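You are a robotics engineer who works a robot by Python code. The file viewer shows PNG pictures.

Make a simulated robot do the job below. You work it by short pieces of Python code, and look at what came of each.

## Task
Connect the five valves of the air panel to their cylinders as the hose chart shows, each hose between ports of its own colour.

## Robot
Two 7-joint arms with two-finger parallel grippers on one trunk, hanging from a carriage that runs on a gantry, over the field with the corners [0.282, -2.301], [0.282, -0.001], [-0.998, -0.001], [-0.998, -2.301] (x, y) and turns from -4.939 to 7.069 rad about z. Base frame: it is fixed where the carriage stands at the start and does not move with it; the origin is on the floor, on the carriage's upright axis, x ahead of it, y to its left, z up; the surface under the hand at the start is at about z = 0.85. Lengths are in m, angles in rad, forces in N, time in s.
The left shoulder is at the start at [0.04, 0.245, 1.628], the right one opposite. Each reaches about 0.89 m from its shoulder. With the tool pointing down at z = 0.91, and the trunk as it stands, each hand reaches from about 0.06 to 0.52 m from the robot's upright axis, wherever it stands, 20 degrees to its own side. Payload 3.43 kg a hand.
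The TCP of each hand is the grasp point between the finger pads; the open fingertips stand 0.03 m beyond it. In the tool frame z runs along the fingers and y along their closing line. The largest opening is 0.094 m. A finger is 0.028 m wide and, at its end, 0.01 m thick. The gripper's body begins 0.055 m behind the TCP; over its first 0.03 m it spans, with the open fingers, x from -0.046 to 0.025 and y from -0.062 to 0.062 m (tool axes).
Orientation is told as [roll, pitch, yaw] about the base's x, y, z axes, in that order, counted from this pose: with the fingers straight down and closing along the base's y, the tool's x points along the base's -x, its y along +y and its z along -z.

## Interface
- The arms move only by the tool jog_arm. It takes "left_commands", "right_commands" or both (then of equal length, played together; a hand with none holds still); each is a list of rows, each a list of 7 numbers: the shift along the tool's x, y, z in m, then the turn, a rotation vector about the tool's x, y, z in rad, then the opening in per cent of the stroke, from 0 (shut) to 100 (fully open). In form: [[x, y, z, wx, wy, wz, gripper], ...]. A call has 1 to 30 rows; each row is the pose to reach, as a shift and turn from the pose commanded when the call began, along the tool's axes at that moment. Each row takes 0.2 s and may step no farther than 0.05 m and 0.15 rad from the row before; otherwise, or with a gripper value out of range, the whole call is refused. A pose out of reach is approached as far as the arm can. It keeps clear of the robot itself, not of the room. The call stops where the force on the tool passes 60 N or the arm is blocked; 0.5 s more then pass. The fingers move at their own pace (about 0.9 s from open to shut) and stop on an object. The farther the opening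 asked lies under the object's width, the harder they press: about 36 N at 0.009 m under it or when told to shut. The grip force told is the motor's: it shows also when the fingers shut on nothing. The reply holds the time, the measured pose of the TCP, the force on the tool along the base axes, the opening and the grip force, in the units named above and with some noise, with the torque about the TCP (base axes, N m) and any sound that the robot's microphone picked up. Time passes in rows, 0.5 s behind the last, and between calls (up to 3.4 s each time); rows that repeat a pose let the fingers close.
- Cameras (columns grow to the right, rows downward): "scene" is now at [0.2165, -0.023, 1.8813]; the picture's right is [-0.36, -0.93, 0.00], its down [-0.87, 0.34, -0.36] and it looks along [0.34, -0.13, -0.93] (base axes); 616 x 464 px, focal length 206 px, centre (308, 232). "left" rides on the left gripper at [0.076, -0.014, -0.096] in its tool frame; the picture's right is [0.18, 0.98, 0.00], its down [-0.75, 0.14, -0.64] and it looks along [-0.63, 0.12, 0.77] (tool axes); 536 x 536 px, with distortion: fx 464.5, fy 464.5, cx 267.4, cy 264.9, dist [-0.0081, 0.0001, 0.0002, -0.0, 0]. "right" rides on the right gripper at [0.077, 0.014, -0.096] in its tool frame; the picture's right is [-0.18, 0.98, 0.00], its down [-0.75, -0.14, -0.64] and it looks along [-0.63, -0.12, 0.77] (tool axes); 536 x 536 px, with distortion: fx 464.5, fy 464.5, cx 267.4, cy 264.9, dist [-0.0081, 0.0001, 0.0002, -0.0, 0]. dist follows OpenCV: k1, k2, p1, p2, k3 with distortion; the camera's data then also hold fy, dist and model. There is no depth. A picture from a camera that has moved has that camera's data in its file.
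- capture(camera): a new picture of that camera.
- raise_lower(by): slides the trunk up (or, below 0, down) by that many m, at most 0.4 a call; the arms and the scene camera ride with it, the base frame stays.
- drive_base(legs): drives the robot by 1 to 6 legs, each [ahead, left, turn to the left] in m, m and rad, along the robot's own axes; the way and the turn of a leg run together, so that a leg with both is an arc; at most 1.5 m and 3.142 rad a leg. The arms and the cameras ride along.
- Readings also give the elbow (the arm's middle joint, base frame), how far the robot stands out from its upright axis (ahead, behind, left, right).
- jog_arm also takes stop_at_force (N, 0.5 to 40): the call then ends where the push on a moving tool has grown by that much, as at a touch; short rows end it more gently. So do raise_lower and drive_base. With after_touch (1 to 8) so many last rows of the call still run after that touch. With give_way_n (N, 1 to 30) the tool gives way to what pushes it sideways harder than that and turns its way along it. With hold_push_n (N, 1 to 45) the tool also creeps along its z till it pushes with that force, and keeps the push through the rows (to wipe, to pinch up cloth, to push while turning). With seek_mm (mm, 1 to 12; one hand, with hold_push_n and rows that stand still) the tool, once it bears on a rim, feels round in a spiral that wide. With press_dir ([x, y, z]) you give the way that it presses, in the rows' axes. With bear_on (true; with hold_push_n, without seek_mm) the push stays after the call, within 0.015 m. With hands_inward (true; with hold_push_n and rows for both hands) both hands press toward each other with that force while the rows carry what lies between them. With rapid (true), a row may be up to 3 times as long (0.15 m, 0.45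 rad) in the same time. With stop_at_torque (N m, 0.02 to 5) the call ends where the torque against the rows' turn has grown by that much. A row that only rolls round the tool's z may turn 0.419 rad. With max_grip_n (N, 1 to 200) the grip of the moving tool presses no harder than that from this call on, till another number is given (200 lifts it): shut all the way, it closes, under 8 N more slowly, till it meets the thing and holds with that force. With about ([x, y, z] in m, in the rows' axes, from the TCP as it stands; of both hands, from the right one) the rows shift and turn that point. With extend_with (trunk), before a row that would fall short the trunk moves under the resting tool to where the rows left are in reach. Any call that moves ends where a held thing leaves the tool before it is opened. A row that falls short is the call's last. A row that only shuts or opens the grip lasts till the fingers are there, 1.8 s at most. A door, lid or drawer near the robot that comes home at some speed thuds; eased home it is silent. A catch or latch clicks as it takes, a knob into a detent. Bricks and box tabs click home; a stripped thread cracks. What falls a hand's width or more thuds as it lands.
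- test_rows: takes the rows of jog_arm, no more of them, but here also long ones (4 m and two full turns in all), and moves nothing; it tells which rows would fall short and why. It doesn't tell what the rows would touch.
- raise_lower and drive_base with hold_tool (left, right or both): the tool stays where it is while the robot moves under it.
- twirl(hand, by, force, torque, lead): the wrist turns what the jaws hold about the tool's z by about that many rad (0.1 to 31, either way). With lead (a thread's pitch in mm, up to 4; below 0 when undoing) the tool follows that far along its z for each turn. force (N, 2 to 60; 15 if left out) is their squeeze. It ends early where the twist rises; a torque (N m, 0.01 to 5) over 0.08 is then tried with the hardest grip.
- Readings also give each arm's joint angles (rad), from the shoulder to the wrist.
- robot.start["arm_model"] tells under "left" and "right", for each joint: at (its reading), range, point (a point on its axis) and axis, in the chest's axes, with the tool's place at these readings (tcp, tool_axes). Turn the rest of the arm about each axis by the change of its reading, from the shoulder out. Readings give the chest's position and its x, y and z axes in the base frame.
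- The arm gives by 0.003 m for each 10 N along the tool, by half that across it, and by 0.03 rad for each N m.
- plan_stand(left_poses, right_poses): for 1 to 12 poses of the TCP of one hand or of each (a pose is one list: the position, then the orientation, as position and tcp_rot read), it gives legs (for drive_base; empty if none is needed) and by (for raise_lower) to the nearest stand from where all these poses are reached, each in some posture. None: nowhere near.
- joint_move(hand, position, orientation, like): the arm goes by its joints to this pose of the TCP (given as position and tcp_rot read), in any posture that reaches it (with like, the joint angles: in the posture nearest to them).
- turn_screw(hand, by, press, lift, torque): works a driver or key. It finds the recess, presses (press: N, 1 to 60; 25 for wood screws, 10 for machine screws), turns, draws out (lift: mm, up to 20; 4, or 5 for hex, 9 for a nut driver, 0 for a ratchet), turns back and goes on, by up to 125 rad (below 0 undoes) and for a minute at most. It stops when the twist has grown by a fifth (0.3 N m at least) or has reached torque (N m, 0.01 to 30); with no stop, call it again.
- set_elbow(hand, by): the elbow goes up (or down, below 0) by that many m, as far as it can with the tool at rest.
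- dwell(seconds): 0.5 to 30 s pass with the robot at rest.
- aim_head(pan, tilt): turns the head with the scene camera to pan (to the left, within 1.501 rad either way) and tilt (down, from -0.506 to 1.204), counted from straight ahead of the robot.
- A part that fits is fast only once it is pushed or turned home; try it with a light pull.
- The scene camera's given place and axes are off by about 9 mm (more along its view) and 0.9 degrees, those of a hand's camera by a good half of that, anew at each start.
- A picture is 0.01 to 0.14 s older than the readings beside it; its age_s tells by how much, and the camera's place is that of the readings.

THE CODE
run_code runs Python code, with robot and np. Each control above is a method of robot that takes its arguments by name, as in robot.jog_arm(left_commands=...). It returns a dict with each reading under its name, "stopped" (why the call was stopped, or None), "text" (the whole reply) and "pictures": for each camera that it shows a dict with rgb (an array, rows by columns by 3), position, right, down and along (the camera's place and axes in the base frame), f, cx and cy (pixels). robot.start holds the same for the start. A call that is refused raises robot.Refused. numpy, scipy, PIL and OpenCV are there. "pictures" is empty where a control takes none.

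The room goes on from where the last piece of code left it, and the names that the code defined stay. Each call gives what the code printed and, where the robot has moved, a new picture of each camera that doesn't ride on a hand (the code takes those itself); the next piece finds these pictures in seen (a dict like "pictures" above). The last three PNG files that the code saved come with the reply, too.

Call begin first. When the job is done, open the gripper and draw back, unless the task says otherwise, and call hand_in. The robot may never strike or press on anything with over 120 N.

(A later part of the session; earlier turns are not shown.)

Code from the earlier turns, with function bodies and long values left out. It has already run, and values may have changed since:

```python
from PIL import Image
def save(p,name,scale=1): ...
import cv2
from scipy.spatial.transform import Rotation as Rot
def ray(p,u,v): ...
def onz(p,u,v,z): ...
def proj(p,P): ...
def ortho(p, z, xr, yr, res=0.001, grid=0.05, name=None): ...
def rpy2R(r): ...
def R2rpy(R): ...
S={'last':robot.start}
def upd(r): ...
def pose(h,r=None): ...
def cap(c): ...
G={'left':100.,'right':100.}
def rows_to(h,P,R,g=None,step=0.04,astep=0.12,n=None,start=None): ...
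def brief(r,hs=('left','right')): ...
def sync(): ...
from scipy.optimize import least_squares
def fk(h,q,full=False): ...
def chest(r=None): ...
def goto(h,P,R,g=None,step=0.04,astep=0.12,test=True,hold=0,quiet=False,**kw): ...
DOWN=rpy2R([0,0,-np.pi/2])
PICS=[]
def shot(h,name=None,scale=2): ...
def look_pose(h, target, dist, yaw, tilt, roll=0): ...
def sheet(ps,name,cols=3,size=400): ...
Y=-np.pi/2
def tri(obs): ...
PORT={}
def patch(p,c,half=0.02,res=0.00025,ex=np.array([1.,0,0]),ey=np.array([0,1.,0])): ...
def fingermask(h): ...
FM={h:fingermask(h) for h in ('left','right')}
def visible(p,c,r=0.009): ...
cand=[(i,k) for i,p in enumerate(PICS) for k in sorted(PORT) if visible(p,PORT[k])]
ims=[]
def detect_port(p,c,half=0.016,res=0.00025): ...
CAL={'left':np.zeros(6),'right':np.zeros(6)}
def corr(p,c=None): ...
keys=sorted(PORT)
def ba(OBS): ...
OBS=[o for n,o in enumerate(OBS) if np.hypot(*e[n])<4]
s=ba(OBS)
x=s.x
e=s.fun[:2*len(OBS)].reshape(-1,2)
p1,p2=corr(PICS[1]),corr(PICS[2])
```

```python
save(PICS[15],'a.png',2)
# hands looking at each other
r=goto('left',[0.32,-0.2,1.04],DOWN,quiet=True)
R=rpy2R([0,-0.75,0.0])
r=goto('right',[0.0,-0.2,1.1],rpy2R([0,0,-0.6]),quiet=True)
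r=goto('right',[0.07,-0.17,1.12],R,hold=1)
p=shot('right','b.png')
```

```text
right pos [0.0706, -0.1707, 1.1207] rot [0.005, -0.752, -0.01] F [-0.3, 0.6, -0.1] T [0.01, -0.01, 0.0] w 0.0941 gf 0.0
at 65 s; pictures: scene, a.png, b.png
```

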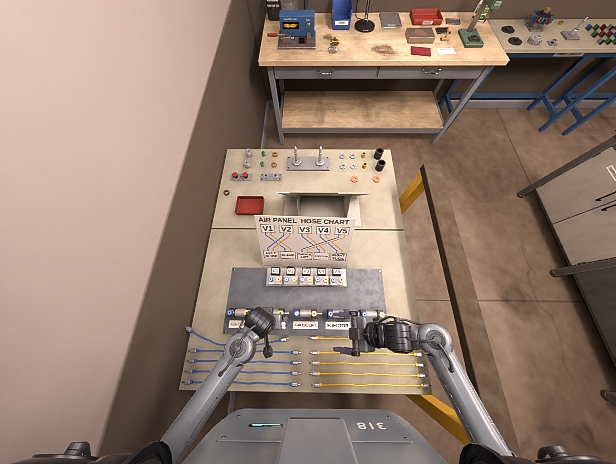

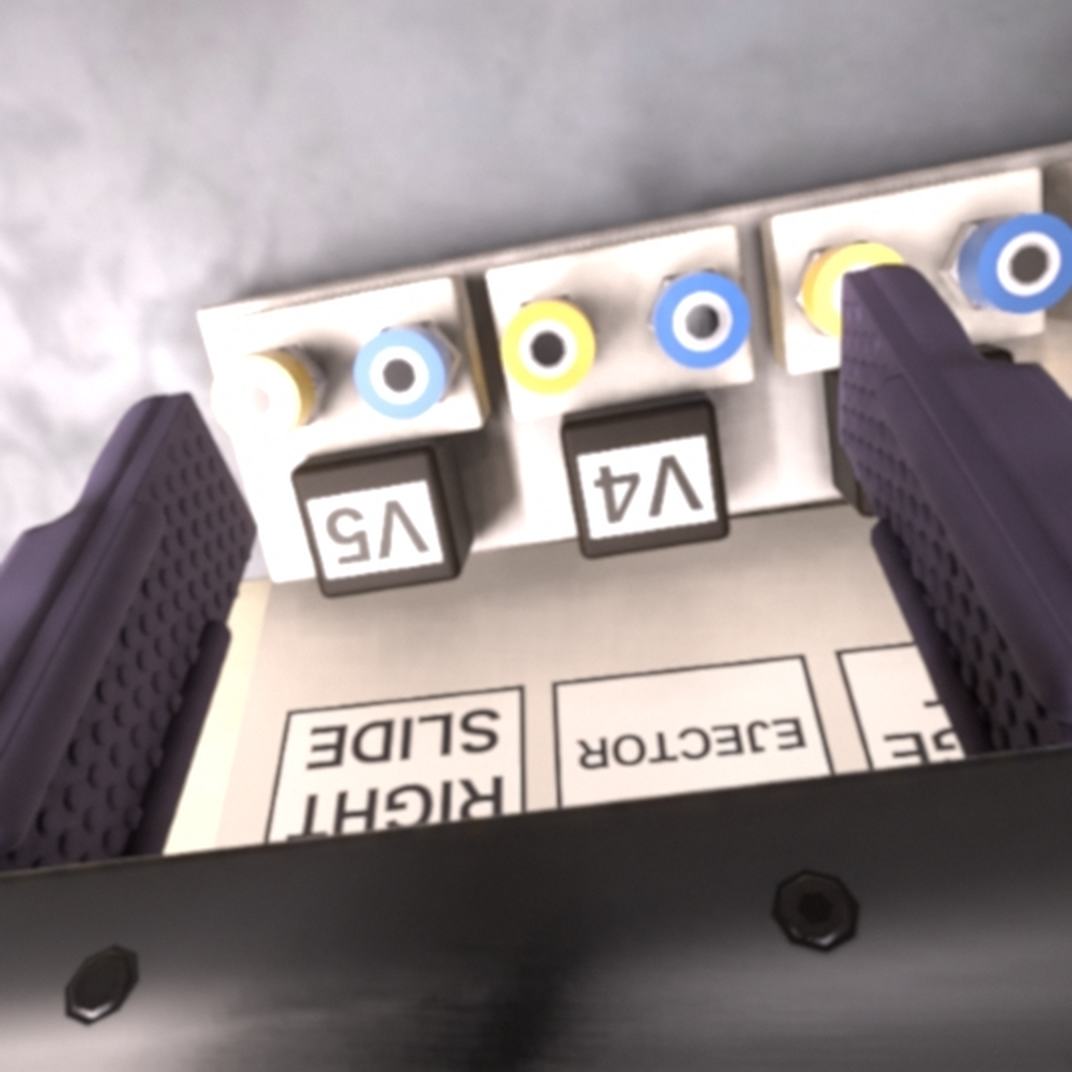

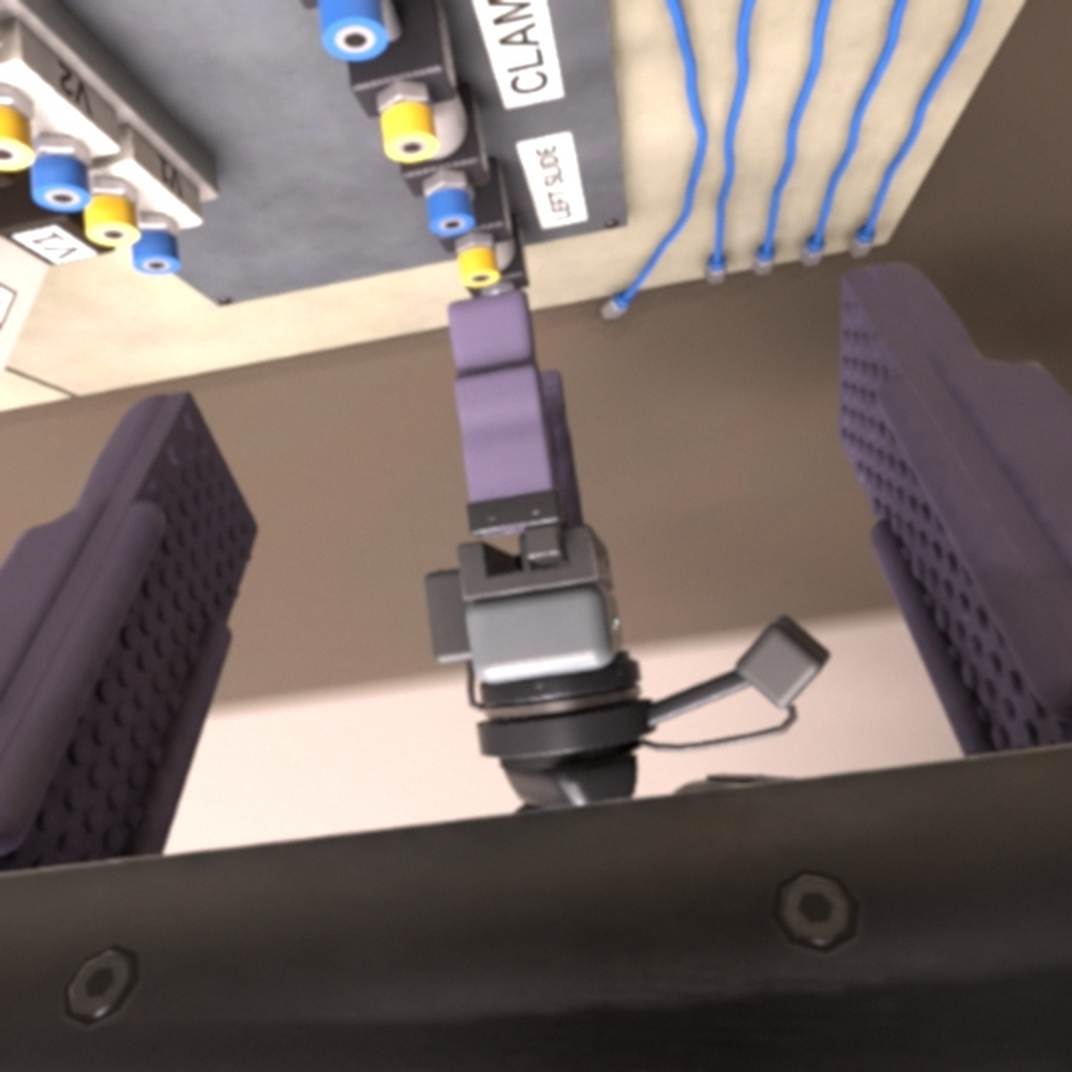

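```python
a,b=corr(PICS[15]),corr(PICS[19])
print('chart',tri([(a,288/2,712/2),(b,391/2,418/2)]),tri([(a,523/2,687/2),(b,556/2,393/2)]))
print('coil top',tri([(a,327/2,579/2),(b,424/2,366/2)]))
c=corr(PICS[10]); 
X1,_=tri([(a,288/2,712/2),(b,391/2,418/2)])
# points on the same x
def onplane(p,u,v,P0,n):
    d=ray(p,u,v); return p['position']+d*((np.array(P0)-p['position'])@n)/(d@n)
print(onplane(b,408/2,526/2,X1,np.array([1.,0,0])),onplane(b,461/2,779/2,X1+[0.008,0,0],np.array([1.,0,0])))
ps=seen['scene']; print(onplane(ps,353,219,[0.012,0,0],np.array([1.,0,0])))
# hand shape
p=corr(PICS[-1]); P,R=pose('left')
for nm,u,v,yy in [('tip1',449,305,-0.052),('tip2',527,294,-0.052),('cam1',784,617,-0.025),('cam2',829,654,-0.025),('cam3',785,706,-0.025),('cam4',738,667,-0.025),('box',426,575,-0.025),('box2',436,662,-0.025),('body',459,546,-0.055),('body2',594,530,-0.055),('ring',479,740,0),('ring2',654,715,0)]:
    X=onplane(p,u/2,v/2,P+R[:,1]*yy,R[:,1]); print(nm,(R.T@(X-P)).round(4))
print('label',tri([(corr(PICS[1]),264/2,343/2),(corr(PICS[2]),598/2,735/2)]),tri([(corr(PICS[1]),263/2,249/2),(corr(PICS[2]),614/2,681/2)]))
```

```text
chart (array([ 0.01085321, -0.46482644,  0.90202837]), [array([ 0.1, -0. ]), array([-0., -0.])]) (array([ 0.0821218 , -0.46683844,  0.90254289]), [array([ 0.5, -0.1]), array([-0.3,  0. ])])
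coil top (array([ 0.03713175, -0.42232528,  0.9119639 ]), [array([ 0.8, -0.2]), array([-0.5,  0.2])])
[ 0.01085321 -0.48691373  0.94328915] [ 0.01885321 -0.52892198  1.04329965]
[ 0.012      -0.53980644  1.19603967]
tip1 [-0.0127 -0.052   0.0322]
tip2 [ 0.0159 -0.052   0.0307]
cam1 [ 0.088  -0.025  -0.0952]
cam2 [ 0.1012 -0.025  -0.1104]
cam3 [ 0.083  -0.025  -0.1263]
cam4 [ 0.069  -0.025  -0.1105]
box [-0.0404 -0.025  -0.0605]
box2 [-0.0408 -0.025  -0.0936]
body [-0.0199 -0.055  -0.0553]
body2 [ 0.0271 -0.055  -0.0571]
ring [-0.0338  0.     -0.1263]
ring2 [ 0.036   0.     -0.1256]
label (array([ 0.28942805, -0.19590933,  0.85995218]), [array([ 0.5, -0.4]), array([-0.3,  0.3])]) (array([ 0.28882733, -0.16604522,  0.85897468]), [array([ 0.2, -0.2]), array([-0.1,  0.1])])
at 65 s; pictures: none, as the robot has not moved
```

```python
import time
r=goto('right',[-0.15,-0.15,1.1],DOWN,quiet=True)
P,R=look_pose('left',(0.29,-0.125,0.86),0.22,Y,0.5); print(P)
r=goto('left',[0.29,-0.13,1.02],DOWN,quiet=True)
r=goto('left',P,R,hold=2); p=corr(shot('left','a.png'))
ortho(p,0.865,(0.22,0.40),(-0.17,-0.04),0.0002,0.01,'b.png')
```

```text
[ 0.28420312 -0.14766929  0.9584141 ]
left pos [0.2816, -0.1467, 0.9598] rot [-0.003, 0.499, -1.578] F [-0.2, -1.4, -0.2] T [0.01, 0.02, 0.0] w 0.0938 gf 0.2
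at 71 s; pictures: scene, a.png, b.png
```

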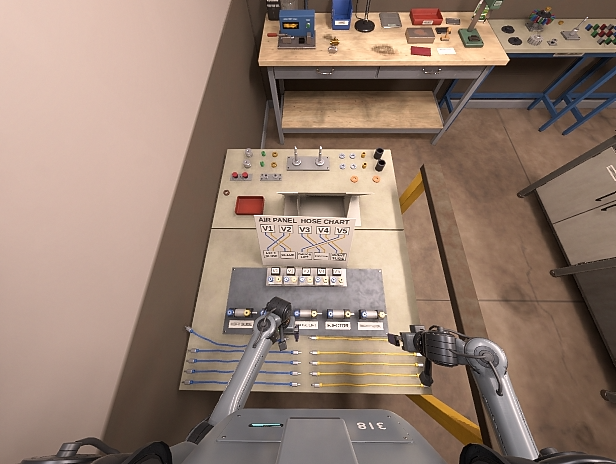

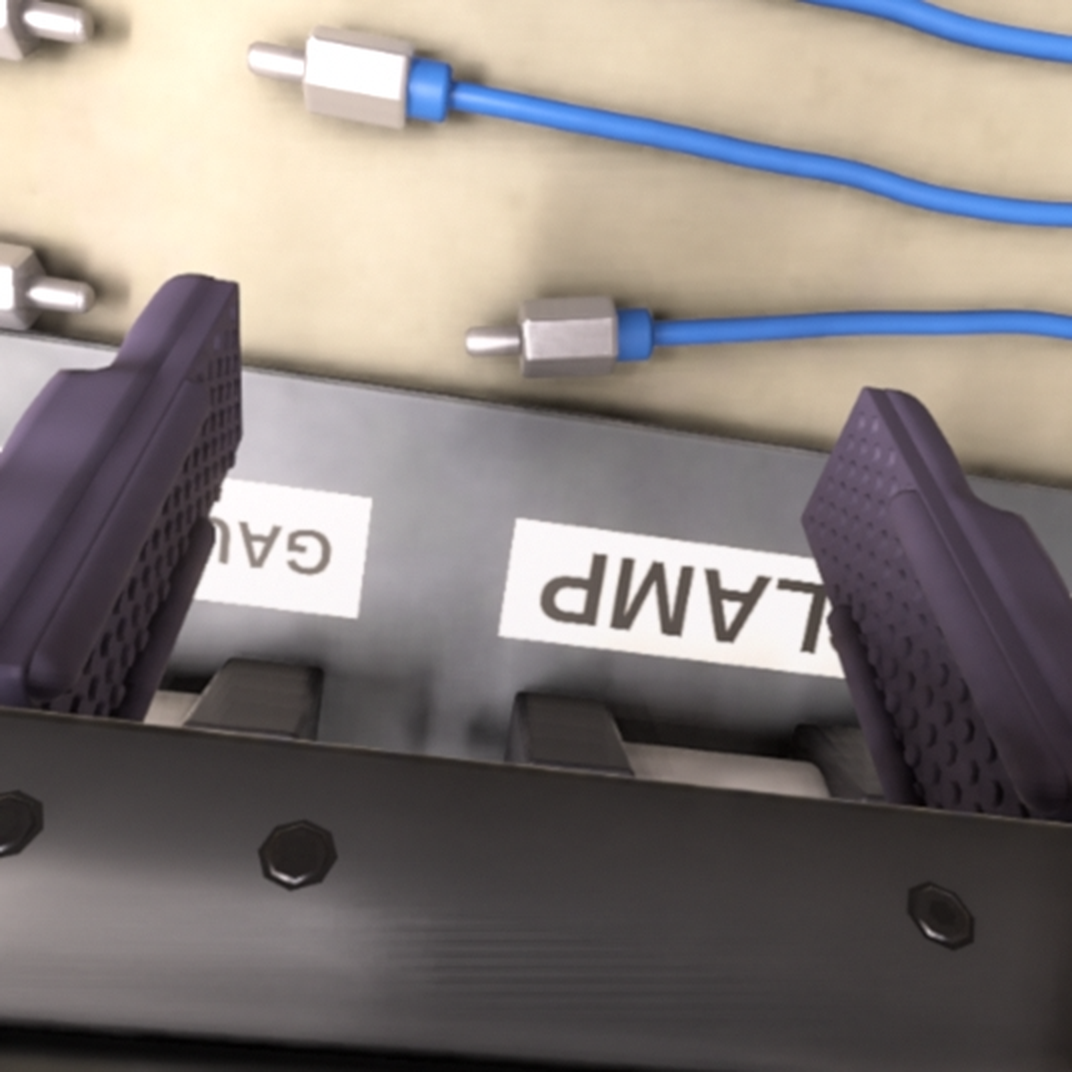

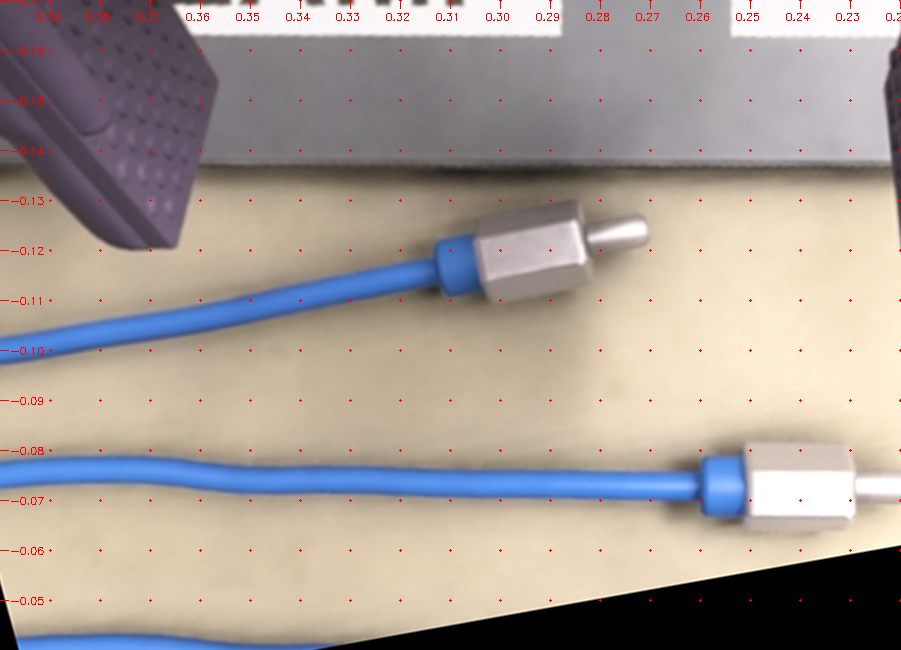

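```python
AA=np.radians(35); ZT=0.85
def tool_for(u,up,a=AA):
    u=np.array(u,float); u/=np.linalg.norm(u); up=np.array(up,float); up=up-u*(up@u); up/=np.linalg.norm(up)
    z=np.cos(a)*u-np.sin(a)*up; x=np.sin(a)*u+np.cos(a)*up
    return np.stack([x,np.cross(z,x),z],1)
UT=np.array([np.sin(AA),0,np.cos(AA)]); UPT=np.array([np.cos(AA),0,-np.sin(AA)])
LC=np.array([-0.014,0,0.03]); FT=LC+0.0065*UPT+0.0125*UT
def az(deg): return np.array([np.cos(np.radians(deg)),np.sin(np.radians(deg)),0])
Z=np.array([0,0,1.])
def R_pick(deg): return tool_for(az(deg),Z)
def R_ins(deg): return tool_for(-Z,az(deg))
def gp(w): return 100*w/0.094
def test_path(h,poses):
    p0,Rs=pose(h); rows=[]
    for P,R in poses: rows.append(list(Rs.T@(np.array(P)-p0))+list(Rot.from_matrix(Rs.T@R).as_rotvec())+[G[h]])
    return robot.test_rows(**{h+'_commands':rows})['text']
def jq(h): 
    print(h,'q',S['last'][h+'_joint angles'],'elbow',S['last'][h+'_elbow'])
print(FT,R2rpy(R_pick(191)),R2rpy(R_ins(90)))
r=goto('left',[0.30,-0.10,1.0],DOWN,quiet=True)
R=R_pick(191); F=np.array([0.283,-0.121,0.858])
print(test_path('left',[([0.30,-0.1,1.0],rpy2R([0,0.3,-0.6])),(F-R@FT+0.08*Z,R),(F-R@FT,R)]))
```

```text
[-0.00150581  0.          0.03651115] [2.77555756e-17 9.59931089e-01 1.91986218e-01] [ 0.         -0.61086524 -1.57079633]
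every row is in reach
at 72 s; pictures: scene
```

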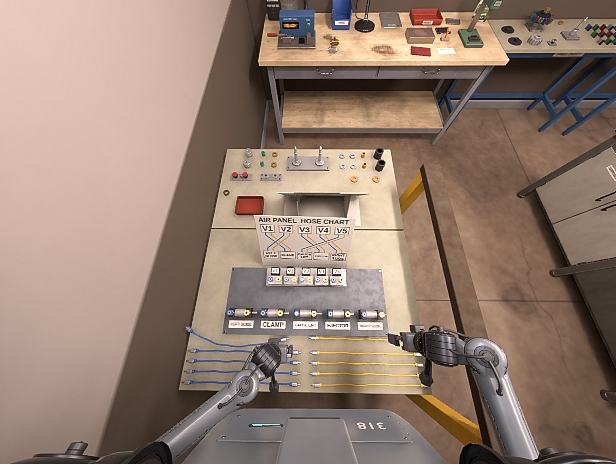

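```python
r=goto('left',[0.32,-0.1,1.0],rpy2R([0,0.3,-0.6]),quiet=True)
r=goto('left',F-R@FT+0.05*Z,R,g=gp(0.026),hold=4); jq('left')
p=corr(shot('left','a.png'))
ortho(p,0.858,(0.22,0.36),(-0.17,-0.05),0.00015,0.01,'b.png')
```

```text
left pos [0.3123, -0.1149, 0.9314] rot [-0.001, 0.957, 0.194] F [0.1, -1.0, 0.6] T [-0.01, -0.01, 0.02] w 0.0258 gf 0.1
left q [-0.471, 0.171, 0.106, 1.129, -1.154, -0.147, 2.276] elbow [0.4768, 0.0862, 1.3202]
at 79 s; pictures: scene, a.png, b.png
```

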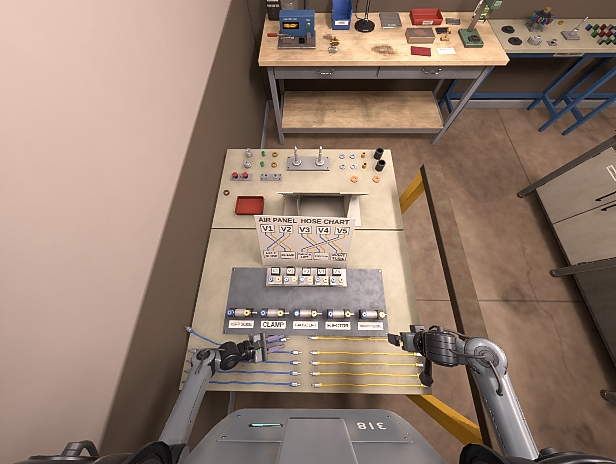

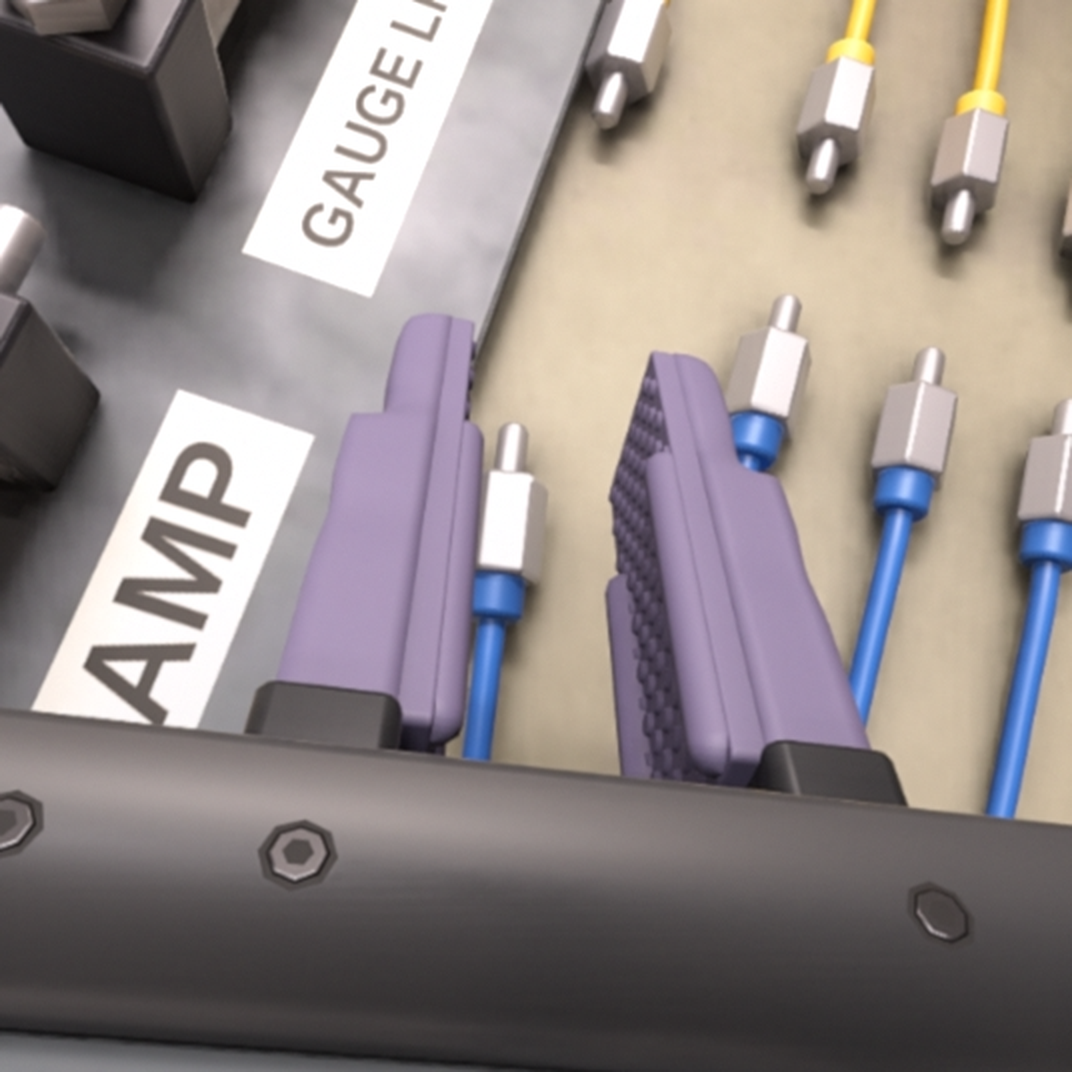

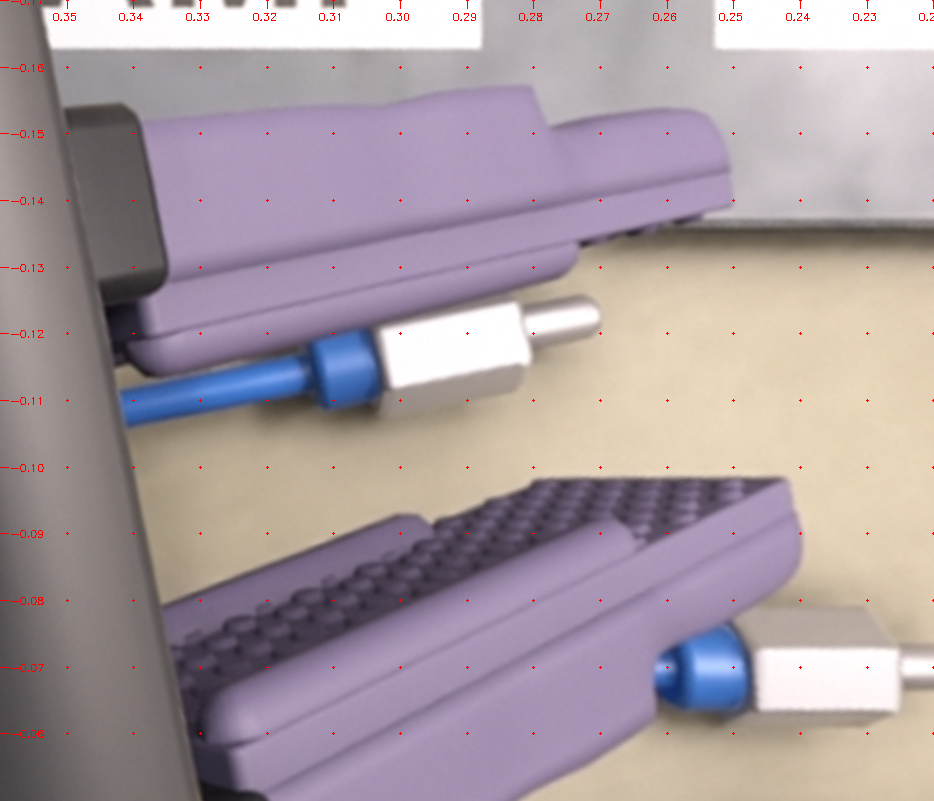

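```python
def move_rel(h,d,n=None,hold=0,step=0.02,g=None,quiet=False,**kw):
    # shift in base axes from the commanded pose
    if g is not None: G[h]=g
    _,Rs=pose(h); d=Rs.T@np.array(d,float)
    n=n or max(1,int(np.ceil(np.linalg.norm(d)/step)))
    rows=[list(d*k/n)+[0,0,0,G[h]] for k in range(1,n+1)]; rows+=[rows[-1]]*hold
    r=upd(robot.jog_arm(**{h+'_commands':rows},**kw))
    if not quiet: brief(r,(h,))
    return r
def lc(h): P,R=pose(h); return P+R@LC
def ft(h): P,R=pose(h); return P+R@FT
R=R_pick(191); L=np.array([0.2825,-0.1205,0.87])-0.052*az(191)
r=goto('left',L-R@LC+0.01*Z,R,g=gp(0.018),hold=2)
r=goto('left',L-R@LC-0.008*Z,R,hold=1); print(lc('left'))
r=move_rel('left',[0,0,-0.018],step=0.002,stop_at_force=3); print(lc('left')); print(r['text'])
p=shot('left','a.png')
```

```text
left pos [0.3493, -0.1076, 0.9102] rot [-0.001, 0.956, 0.185] F [0.6, 0.0, 0.9] T [0.03, -0.04, 0.02] w 0.0177 gf 0.2
left pos [0.3494, -0.1065, 0.8889] rot [0.001, 0.965, 0.197] F [0.2, -0.1, -0.1] T [0.01, -0.03, 0.03] w 0.0177 gf 0.0
[ 0.33302732 -0.10973721  0.86030882]
left pos [0.3501, -0.1082, 0.878] rot [0.003, 0.965, 0.197] F [-0.2, 0.4, 0.0] T [-0.01, 0.02, -0.04] w 0.0177 gf 0.0
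STOPPED stopped in row 7 (left hand): the force on the tool changed by as much as was asked; the commanded pose now lies on the row's line, as far along as the tool got
[ 0.33371567 -0.11137835  0.84940889]
time_s: 82.3
left_position: [0.3501, -0.1082, 0.878]
left_tcp_rot: [0.003, 0.965, 0.197]
left_contact_force: [-0.2, 0.4, 0.0]
left_torque: [-0.01, 0.02, -0.04]
left_grip_width: 0.0177
left_grasp_force: 0.0
left_joint angles: [-0.218, 0.255, 0.0, 0.581, -1.157, 0.058, 2.042]
left_elbow: [0.4976, 0.004, 1.3003]
right_position: [-0.1501, -0.1519, 1.1006]
right_tcp_rot: [0.0, -0.005, -1.563]
right_contact_force: [0.7, -0.6, -0.1]
right_torque: [-0.02, 0.02, 0.0]
right_grip_width: 0.0941
right_grasp_force: 0.1
right_joint angles: [-0.737, 0.407, 0.248, 2.175, -1.365, -1.094, 1.433]
right_elbow: [-0.2197, 0.136, 1.383]
left joints allow a turn about the tool's z of: [6.283, -1.92]
trunk travel left (down, up): [-0.781, 0.0]
robot x, y, heading: [0.1697, -0.0011, -1.558]
stands out: [0.264, 0.212, 0.453, 0.457]
chest position: [0.1698, -0.001, 1.6277]
chest axes: [[0.0125, -0.9999, 0.0], [0.9999, 0.0125, 0.0], [0.0, 0.0, 1.0]]
head pan, tilt: [0.0, 1.201]
stops so far: 1
stopped in row 7 (left hand): the force on the tool changed by as much as was asked; the commanded pose now lies on the row's line, as far along as the tool got
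at 82 s; pictures: scene, a.png
```

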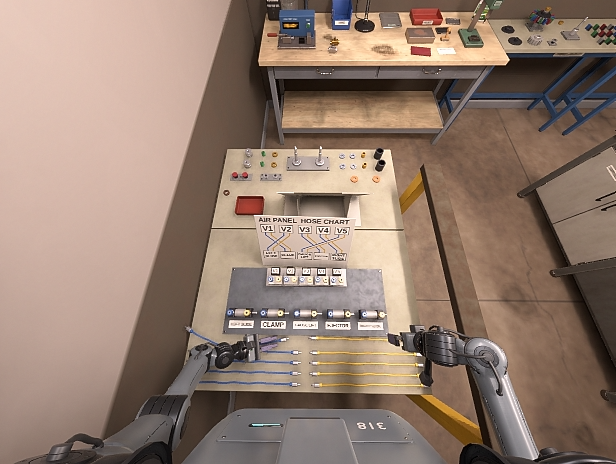

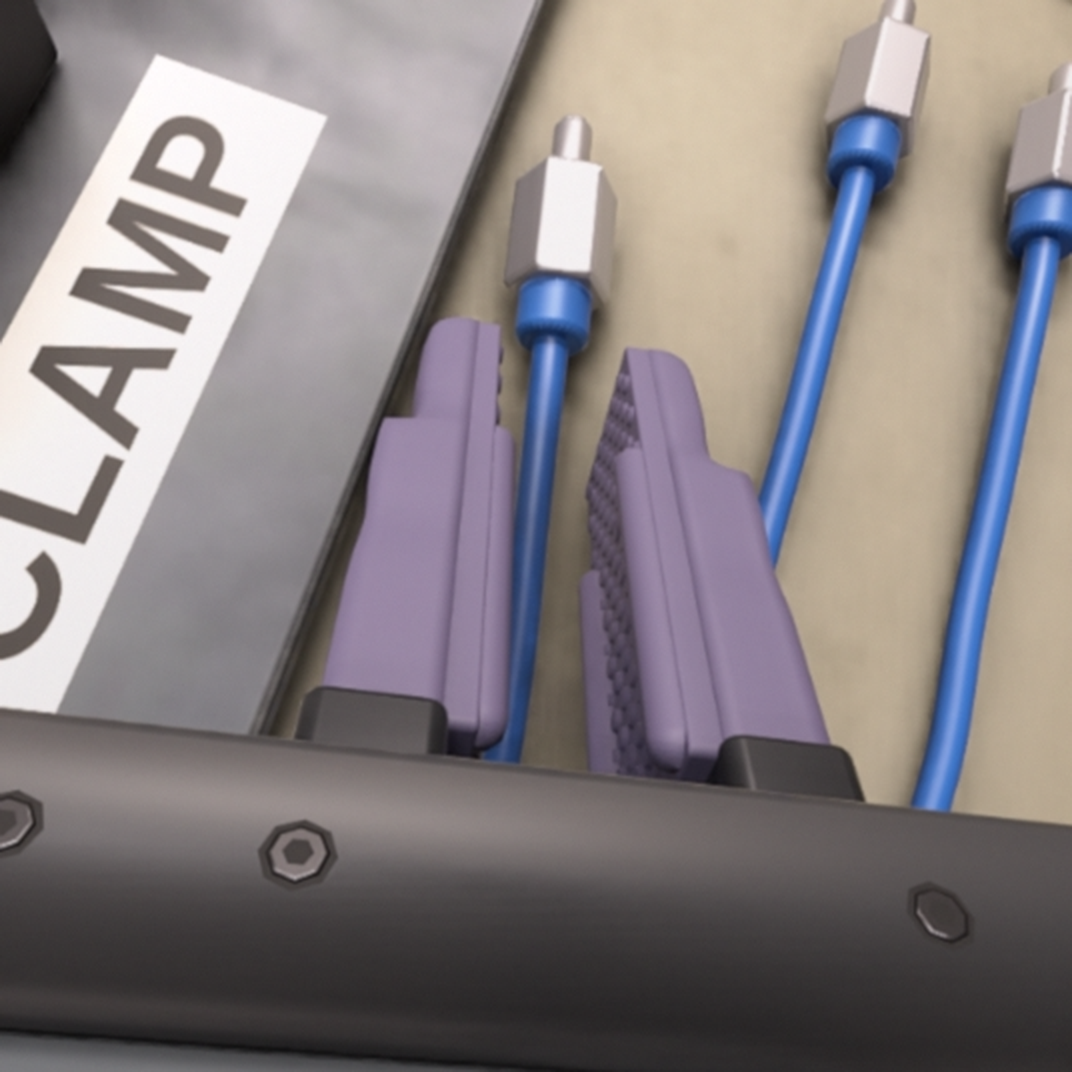

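```python
def settle(h,P,R,tol=0.0004,atol=0.004,it=4,quiet=False):
    for i in range(it):
        p0,Rs=pose(h); e=np.linalg.norm(P-p0); ea=np.linalg.norm(Rot.from_matrix(Rs.T@R).as_rotvec())
        if e<tol and ea<atol: break
        r=goto(h,P,R,test=False,hold=1,quiet=True)
        if r['stopped']: break
    p0,Rs=pose(h)
    if not quiet: print('settle',i,((p0-P)*1000).round(1),Rot.from_matrix(Rs@R.T).as_rotvec().round(3))
r=move_rel('left',[0,0,0.002],g=gp(0.010),hold=3)
r=move_rel('left',[0,0.015,0.0],step=0.004,hold=1)
r=move_rel('left',[0,0,0],g=gp(0.016),hold=3)
r=move_rel('left',[0,0,0.04])
R=R_pick(187); F=np.array([0.283,-0.107,0.858])
r=goto('left',F-R@FT+0.03*Z,R,g=gp(0.026),hold=2); settle('left',F-R@FT+0.03*Z,R)
p=corr(shot('left','a.png'))
ortho(p,0.858,(0.25,0.34),(-0.145,-0.065),0.0001,0.005,'b.png')
```

```text
left pos [0.3505, -0.1078, 0.881] rot [0.003, 0.965, 0.198] F [-0.4, 0.5, 1.3] T [-0.01, -0.02, -0.04] w 0.0094 gf 0.2
left pos [0.3506, -0.092, 0.8797] rot [0.001, 0.965, 0.197] F [-1.2, 1.1, 0.2] T [-0.02, 0.0, 0.01] w 0.0094 gf 0.0
left pos [0.3506, -0.0919, 0.8796] rot [0.001, 0.965, 0.197] F [0.5, 0.5, -0.6] T [0.0, 0.0, -0.03] w 0.0165 gf 0.0
left pos [0.3501, -0.0925, 0.9188] rot [0.003, 0.963, 0.197] F [0.2, 0.4, 0.2] T [0.03, -0.01, 0.0] w 0.0165 gf 0.0
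left pos [0.3122, -0.1028, 0.9117] rot [-0.002, 0.957, 0.123] F [0.3, -0.8, 0.1] T [0.02, -0.02, 0.0] w 0.0265 gf 0.0
settle 3 [-0.4 -0.8  0. ] [ 0.001  0.004 -0.006]
at 91 s; pictures: scene, a.png, b.png
```

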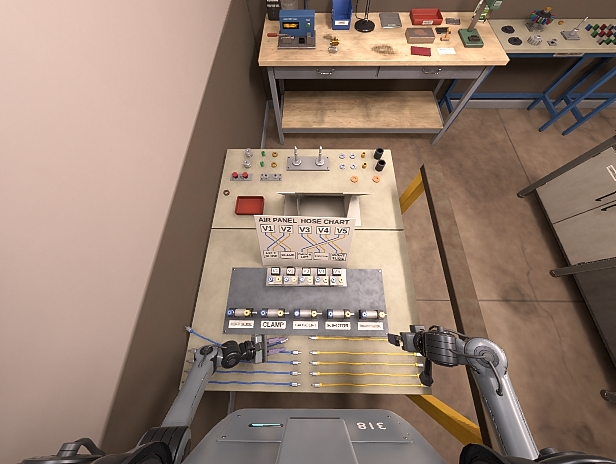

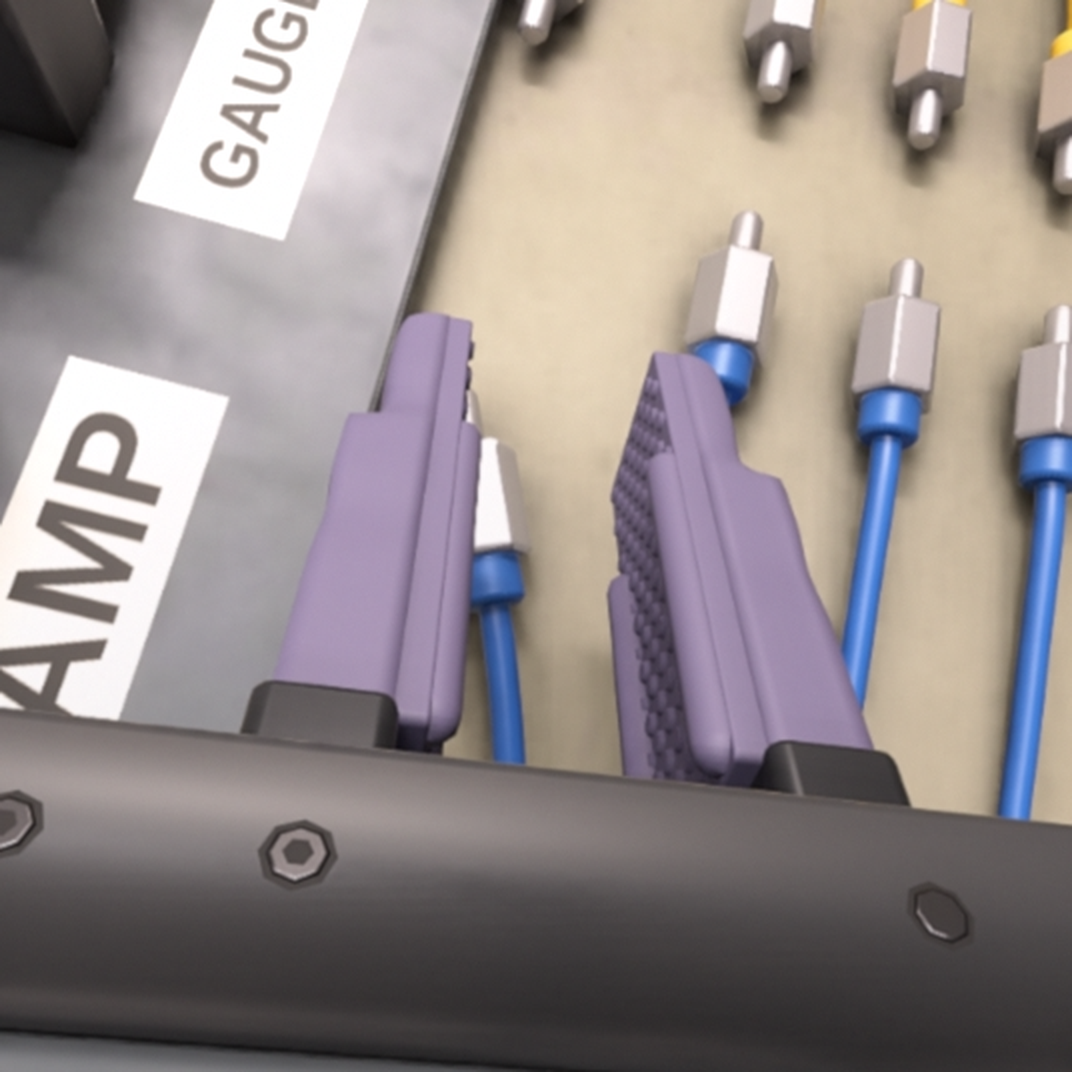

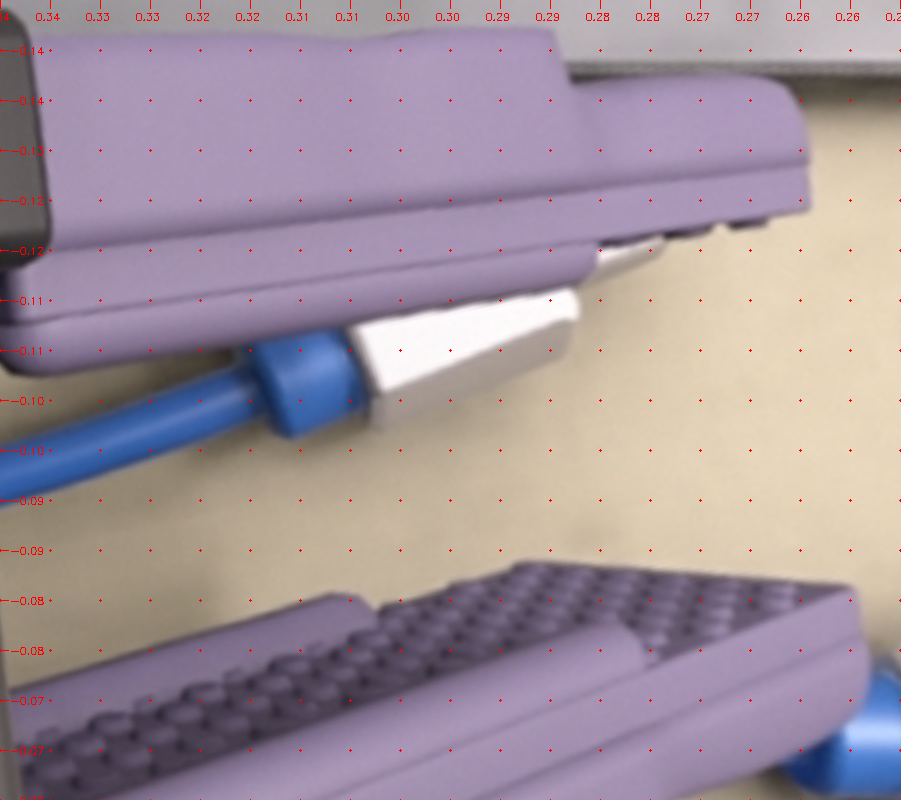

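```python
from scipy.optimize import minimize
PD=dict(stem=0.013,rs=0.003,L=0.021,R=0.009,col=0.009,rc=0.0062,rh=0.003)
def frame(u,roll=0,up=None):
    u=u/np.linalg.norm(u); up=Z if up is None else up
    if abs(u@up)>0.95: up=np.array([0,1.,0])
    s=np.cross(up,u); s/=np.linalg.norm(s); v=np.cross(u,s)
    return s*np.cos(roll)+v*np.sin(roll), v*np.cos(roll)-s*np.sin(roll)
def ringpts(c,s,v,r,n):
    t=np.arange(n)*2*np.pi/n; return c+r*(np.cos(t)[:,None]*s+np.sin(t)[:,None]*v)
def plug_parts(F,u,roll=0,up=None,hose=0.012,D=None):
    D=D or PD; u=u/np.linalg.norm(u); s,v=frame(u,roll,up)
    b=F-u*D['L']; c=b-u*D['col']
    return dict(stem=np.vstack([ringpts(F,s,v,D['rs'],16),ringpts(F+u*(D['stem']-0.0015),s,v,D['rs'],16),ringpts(F+u*D['stem'],s,v,D['rs']*0.55,16)]),
      hexa=np.vstack([ringpts(F,s,v,D['R'],6),ringpts(b,s,v,D['R'],6)]),
      col=np.vstack([ringpts(b,s,v,D['rc'],20),ringpts(c,s,v,D['rc'],20)]),
      hose=np.vstack([ringpts(c,s,v,D['rh'],12),ringpts(c-u*hose,s,v,D['rh'],12)]))
def overlay(p,F,u,roll=0,up=None,half=70,sc=6,extra=(),D=None):
    c=proj(p,F-u*0.008); x0,y0=int(c[0])-half,int(c[1])-half
    M=np.array([[sc,0,-sc*x0+(sc-1)/2],[0,sc,-sc*y0+(sc-1)/2]],float)
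    im=cv2.warpAffine(p['rgb'],M,(2*half*sc,2*half*sc),flags=cv2.INTER_CUBIC)
    T=lambda P:(proj(p,P)@M[:,:2].T+M[:,2])
    for k,P in plug_parts(F,u,roll,up,D=D).items():
        cv2.polylines(im,[cv2.convexHull(T(P).astype(np.float32)).round().astype(np.int32)],True,(255,0,0) if k in('stem','hexa') else (0,200,0),1,cv2.LINE_AA)
    for P in extra: cv2.polylines(im,[T(P).round().astype(np.int32)],True,(255,0,255),1,cv2.LINE_AA)
    return im
def classes(p,color):
    lab=cv2.cvtColor(cv2.GaussianBlur(p['rgb'],(0,0),0.6).astype(np.float32)/255,cv2.COLOR_RGB2Lab); L,a,b=lab[...,0],lab[...,1],lab[...,2]
    sg=lambda x:1/(1+np.exp(-np.clip(x,-30,30)))
    col=sg((-b-24)/3)*sg((-b-1.7*a)/3) if color=='b' else sg((b-36)/3)
    met=sg((7.5-b)/1.2)*sg((b+6)/1.2)*sg((L-38)/4)*sg((9-a)/1.2)
    return col,met
def fit_plug(p,F0,deg0,color,z=0.858,search=0.012,dsearch=20):
    col,met=classes(p,color); sc=2; c=proj(p,F0-az(deg0)*0.01); half=int(0.06*464/np.linalg.norm(F0-p['position']))
    x0,y0=int(c[0])-half,int(c[1])-half
    M=np.array([[sc,0,-sc*x0+(sc-1)/2],[0,sc,-sc*y0+(sc-1)/2]],float); n=2*half*sc
    C=cv2.warpAffine(col,M,(n,n),borderValue=0.5)*2-1; Me=cv2.warpAffine(met,M,(n,n),borderValue=0.5)*2-1
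    def score(x):
        F=np.array([x[0]/1000,x[1]/1000,z]); u=az(x[2]); pp=plug_parts(F,u); m=np.zeros((n,n),np.uint8); k=np.zeros((n,n),np.uint8)
        order=['stem','hexa','col','hose'] if (p['position']-F+u*0.021)@u<0 else ['hose','col','hexa','stem']
        for nm in order:
            hl=cv2.convexHull((proj(p,pp[nm])@M[:,:2].T+M[:,2]).astype(np.float32)); hl=(hl*16).round().astype(np.int32)
            ism=nm in('stem','hexa')
            cv2.fillConvexPoly(m,hl,255 if ism else 0,cv2.LINE_AA,4); cv2.fillConvexPoly(k,hl,0 if ism else 255,cv2.LINE_AA,4)
        return -((m*Me).sum()+1.5*(k*C).sum())/255/1000
    g=np.arange(-search,search+1e-6,0.004)*1000
    cands=sorted([(score(x),x) for x in [(F0[0]*1000+i,F0[1]*1000+j,deg0+d) for i in g for j in g for d in np.arange(-dsearch,dsearch+1,10)]])[:3]
    best=min((minimize(score,np.array(x),method='Nelder-Mead',options=dict(initial_simplex=np.array(x)+np.array([[0,0,0],[2,0,0],[0,2,0],[0,0,5]]),xatol=0.05,fatol=0.002)) for _,x in cands),key=lambda s:s.fun)
    x=best.x; return np.array([x[0]/1000,x[1]/1000,z]),x[2],best.fun
r=move_rel('left',[0,0,0],g=70,hold=3)
p=corr(shot('left'))
t0=time.time(); F,dg,sc_=fit_plug(p,np.array([0.287,-0.116,0.858]),200,'b'); print(F,dg,sc_,time.time()-t0)
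Image.fromarray(overlay(p,F,az(dg))).save('a.png')
p2=corr(PICS[-5]); F2,dg2,s2=fit_plug(p2,np.array([0.229,-0.072,0.858]),180,'b'); print(F2,dg2,s2)
Image.fromarray(overlay(p2,F2,az(dg2))).save('b.png')
```

```text
left pos [0.311, -0.1045, 0.9102] rot [0.001, 0.961, 0.127] F [-0.5, 0.1, -0.5] T [-0.03, 0.02, -0.02] w 0.0664 gf 0.1
[ 0.28596168 -0.11707545  0.858     ] 202.859529413677 -15.208819389343262 1.409532070159912
[ 0.22976185 -0.07114263  0.858     ] 179.9346616524088 -11.29556655883789
at 92 s; pictures: scene, a.png, b.png
```

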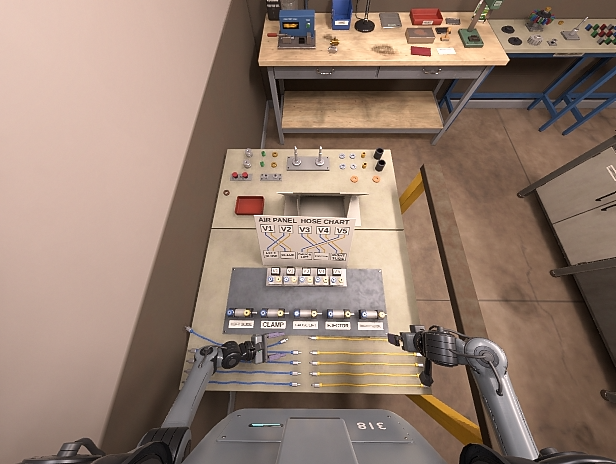

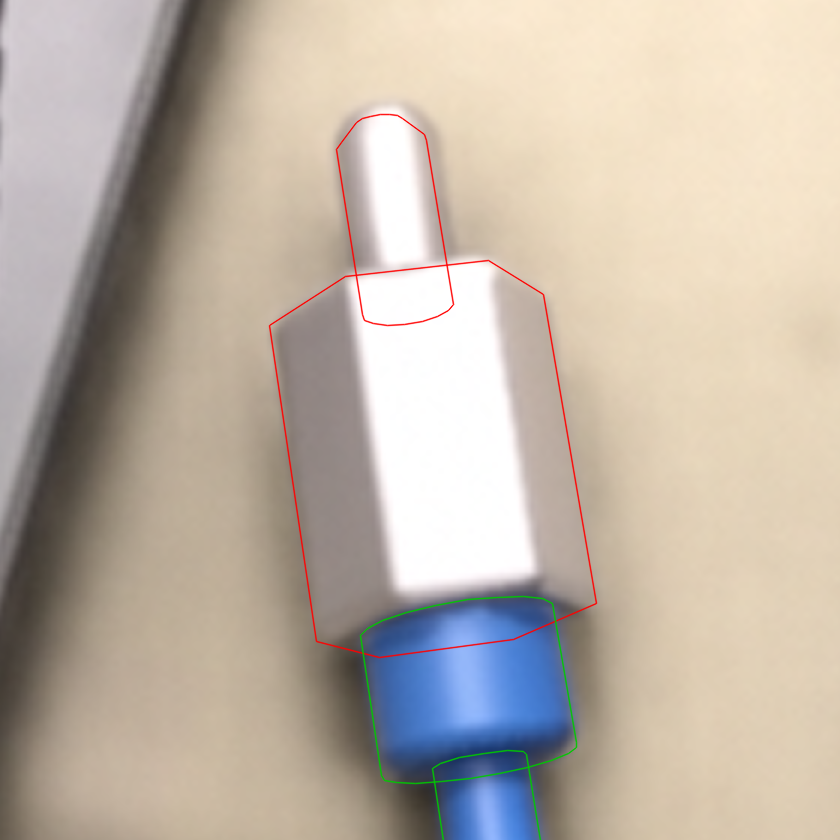

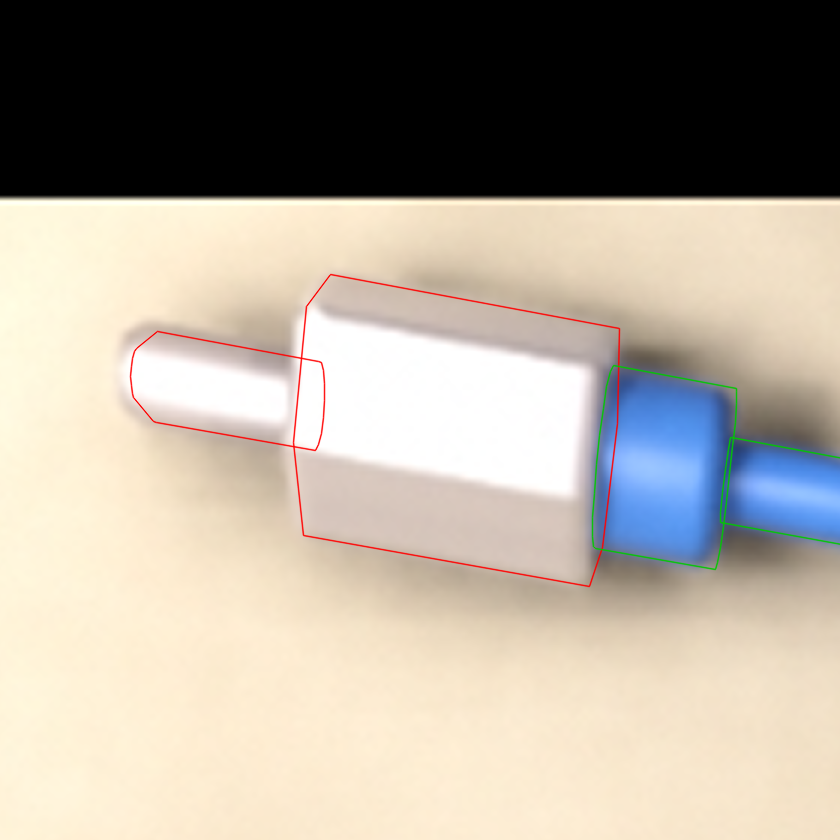

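```python
PD.update(L=0.022,rs=0.0034,col=0.008,stem=0.013)
F,dg,sc_=fit_plug(p,F,dg,'b',search=0.0,dsearch=0); print(F,dg)
def grasp(h,F,dg,w=0.025,close=True):
    R=R_pick(dg); P=np.array([F[0],F[1],0.858])-R@FT
    r=goto(h,P+0.022*Z,R,g=gp(w),hold=3,quiet=True)
    if r is None: return None
    settle(h,P+0.018*Z,R,tol=0.0006,atol=0.008,it=3)
    p0,_=pose(h)
    r=move_rel(h,P-p0,step=0.003,stop_at_force=4); print('lc',lc(h).round(4),'err',((pose(h)[0]-P)*1000).round(1))
    if r['stopped'] and lc(h)[2]>0.8535: print('EARLY TOUCH'); return None
    if r['stopped']: move_rel(h,[0,0,0.001],quiet=True)
    if close: r=move_rel(h,[0,0,0],g=0,hold=4)
    return r
r=grasp('left',F,dg,0.024)
P,R=pose('left'); print('F in tool',R.T@(F-P))
p=corr(shot('left','a.png'))
Image.fromarray(overlay(p,P+R@FT,R@UT,np.pi/6,half=90,sc=5)).save('b.png')
```

```text
[ 0.28536006 -0.11727228  0.858     ] 202.79478484603192
settle 2 [-0.  -0.4  0. ] [ 0.005 -0.008 -0.001]
left pos [0.3127, -0.1064, 0.8794] rot [0.003, 0.952, 0.398] F [0.4, -0.7, 0.3] T [-0.01, -0.01, -0.04] w 0.0244 gf 0.1
lc [ 0.2976 -0.1126  0.8506] err [ 0.6 -0.4 -0.8]
left pos [0.3127, -0.1067, 0.8795] rot [0.002, 0.952, 0.398] F [0.6, -0.1, 0.6] T [0.0, -0.04, 0.0] w 0.017 gf 35.6
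F in tool [-0.00051748  0.00077769  0.03634037]
at 99 s; pictures: scene, a.png, b.png
```

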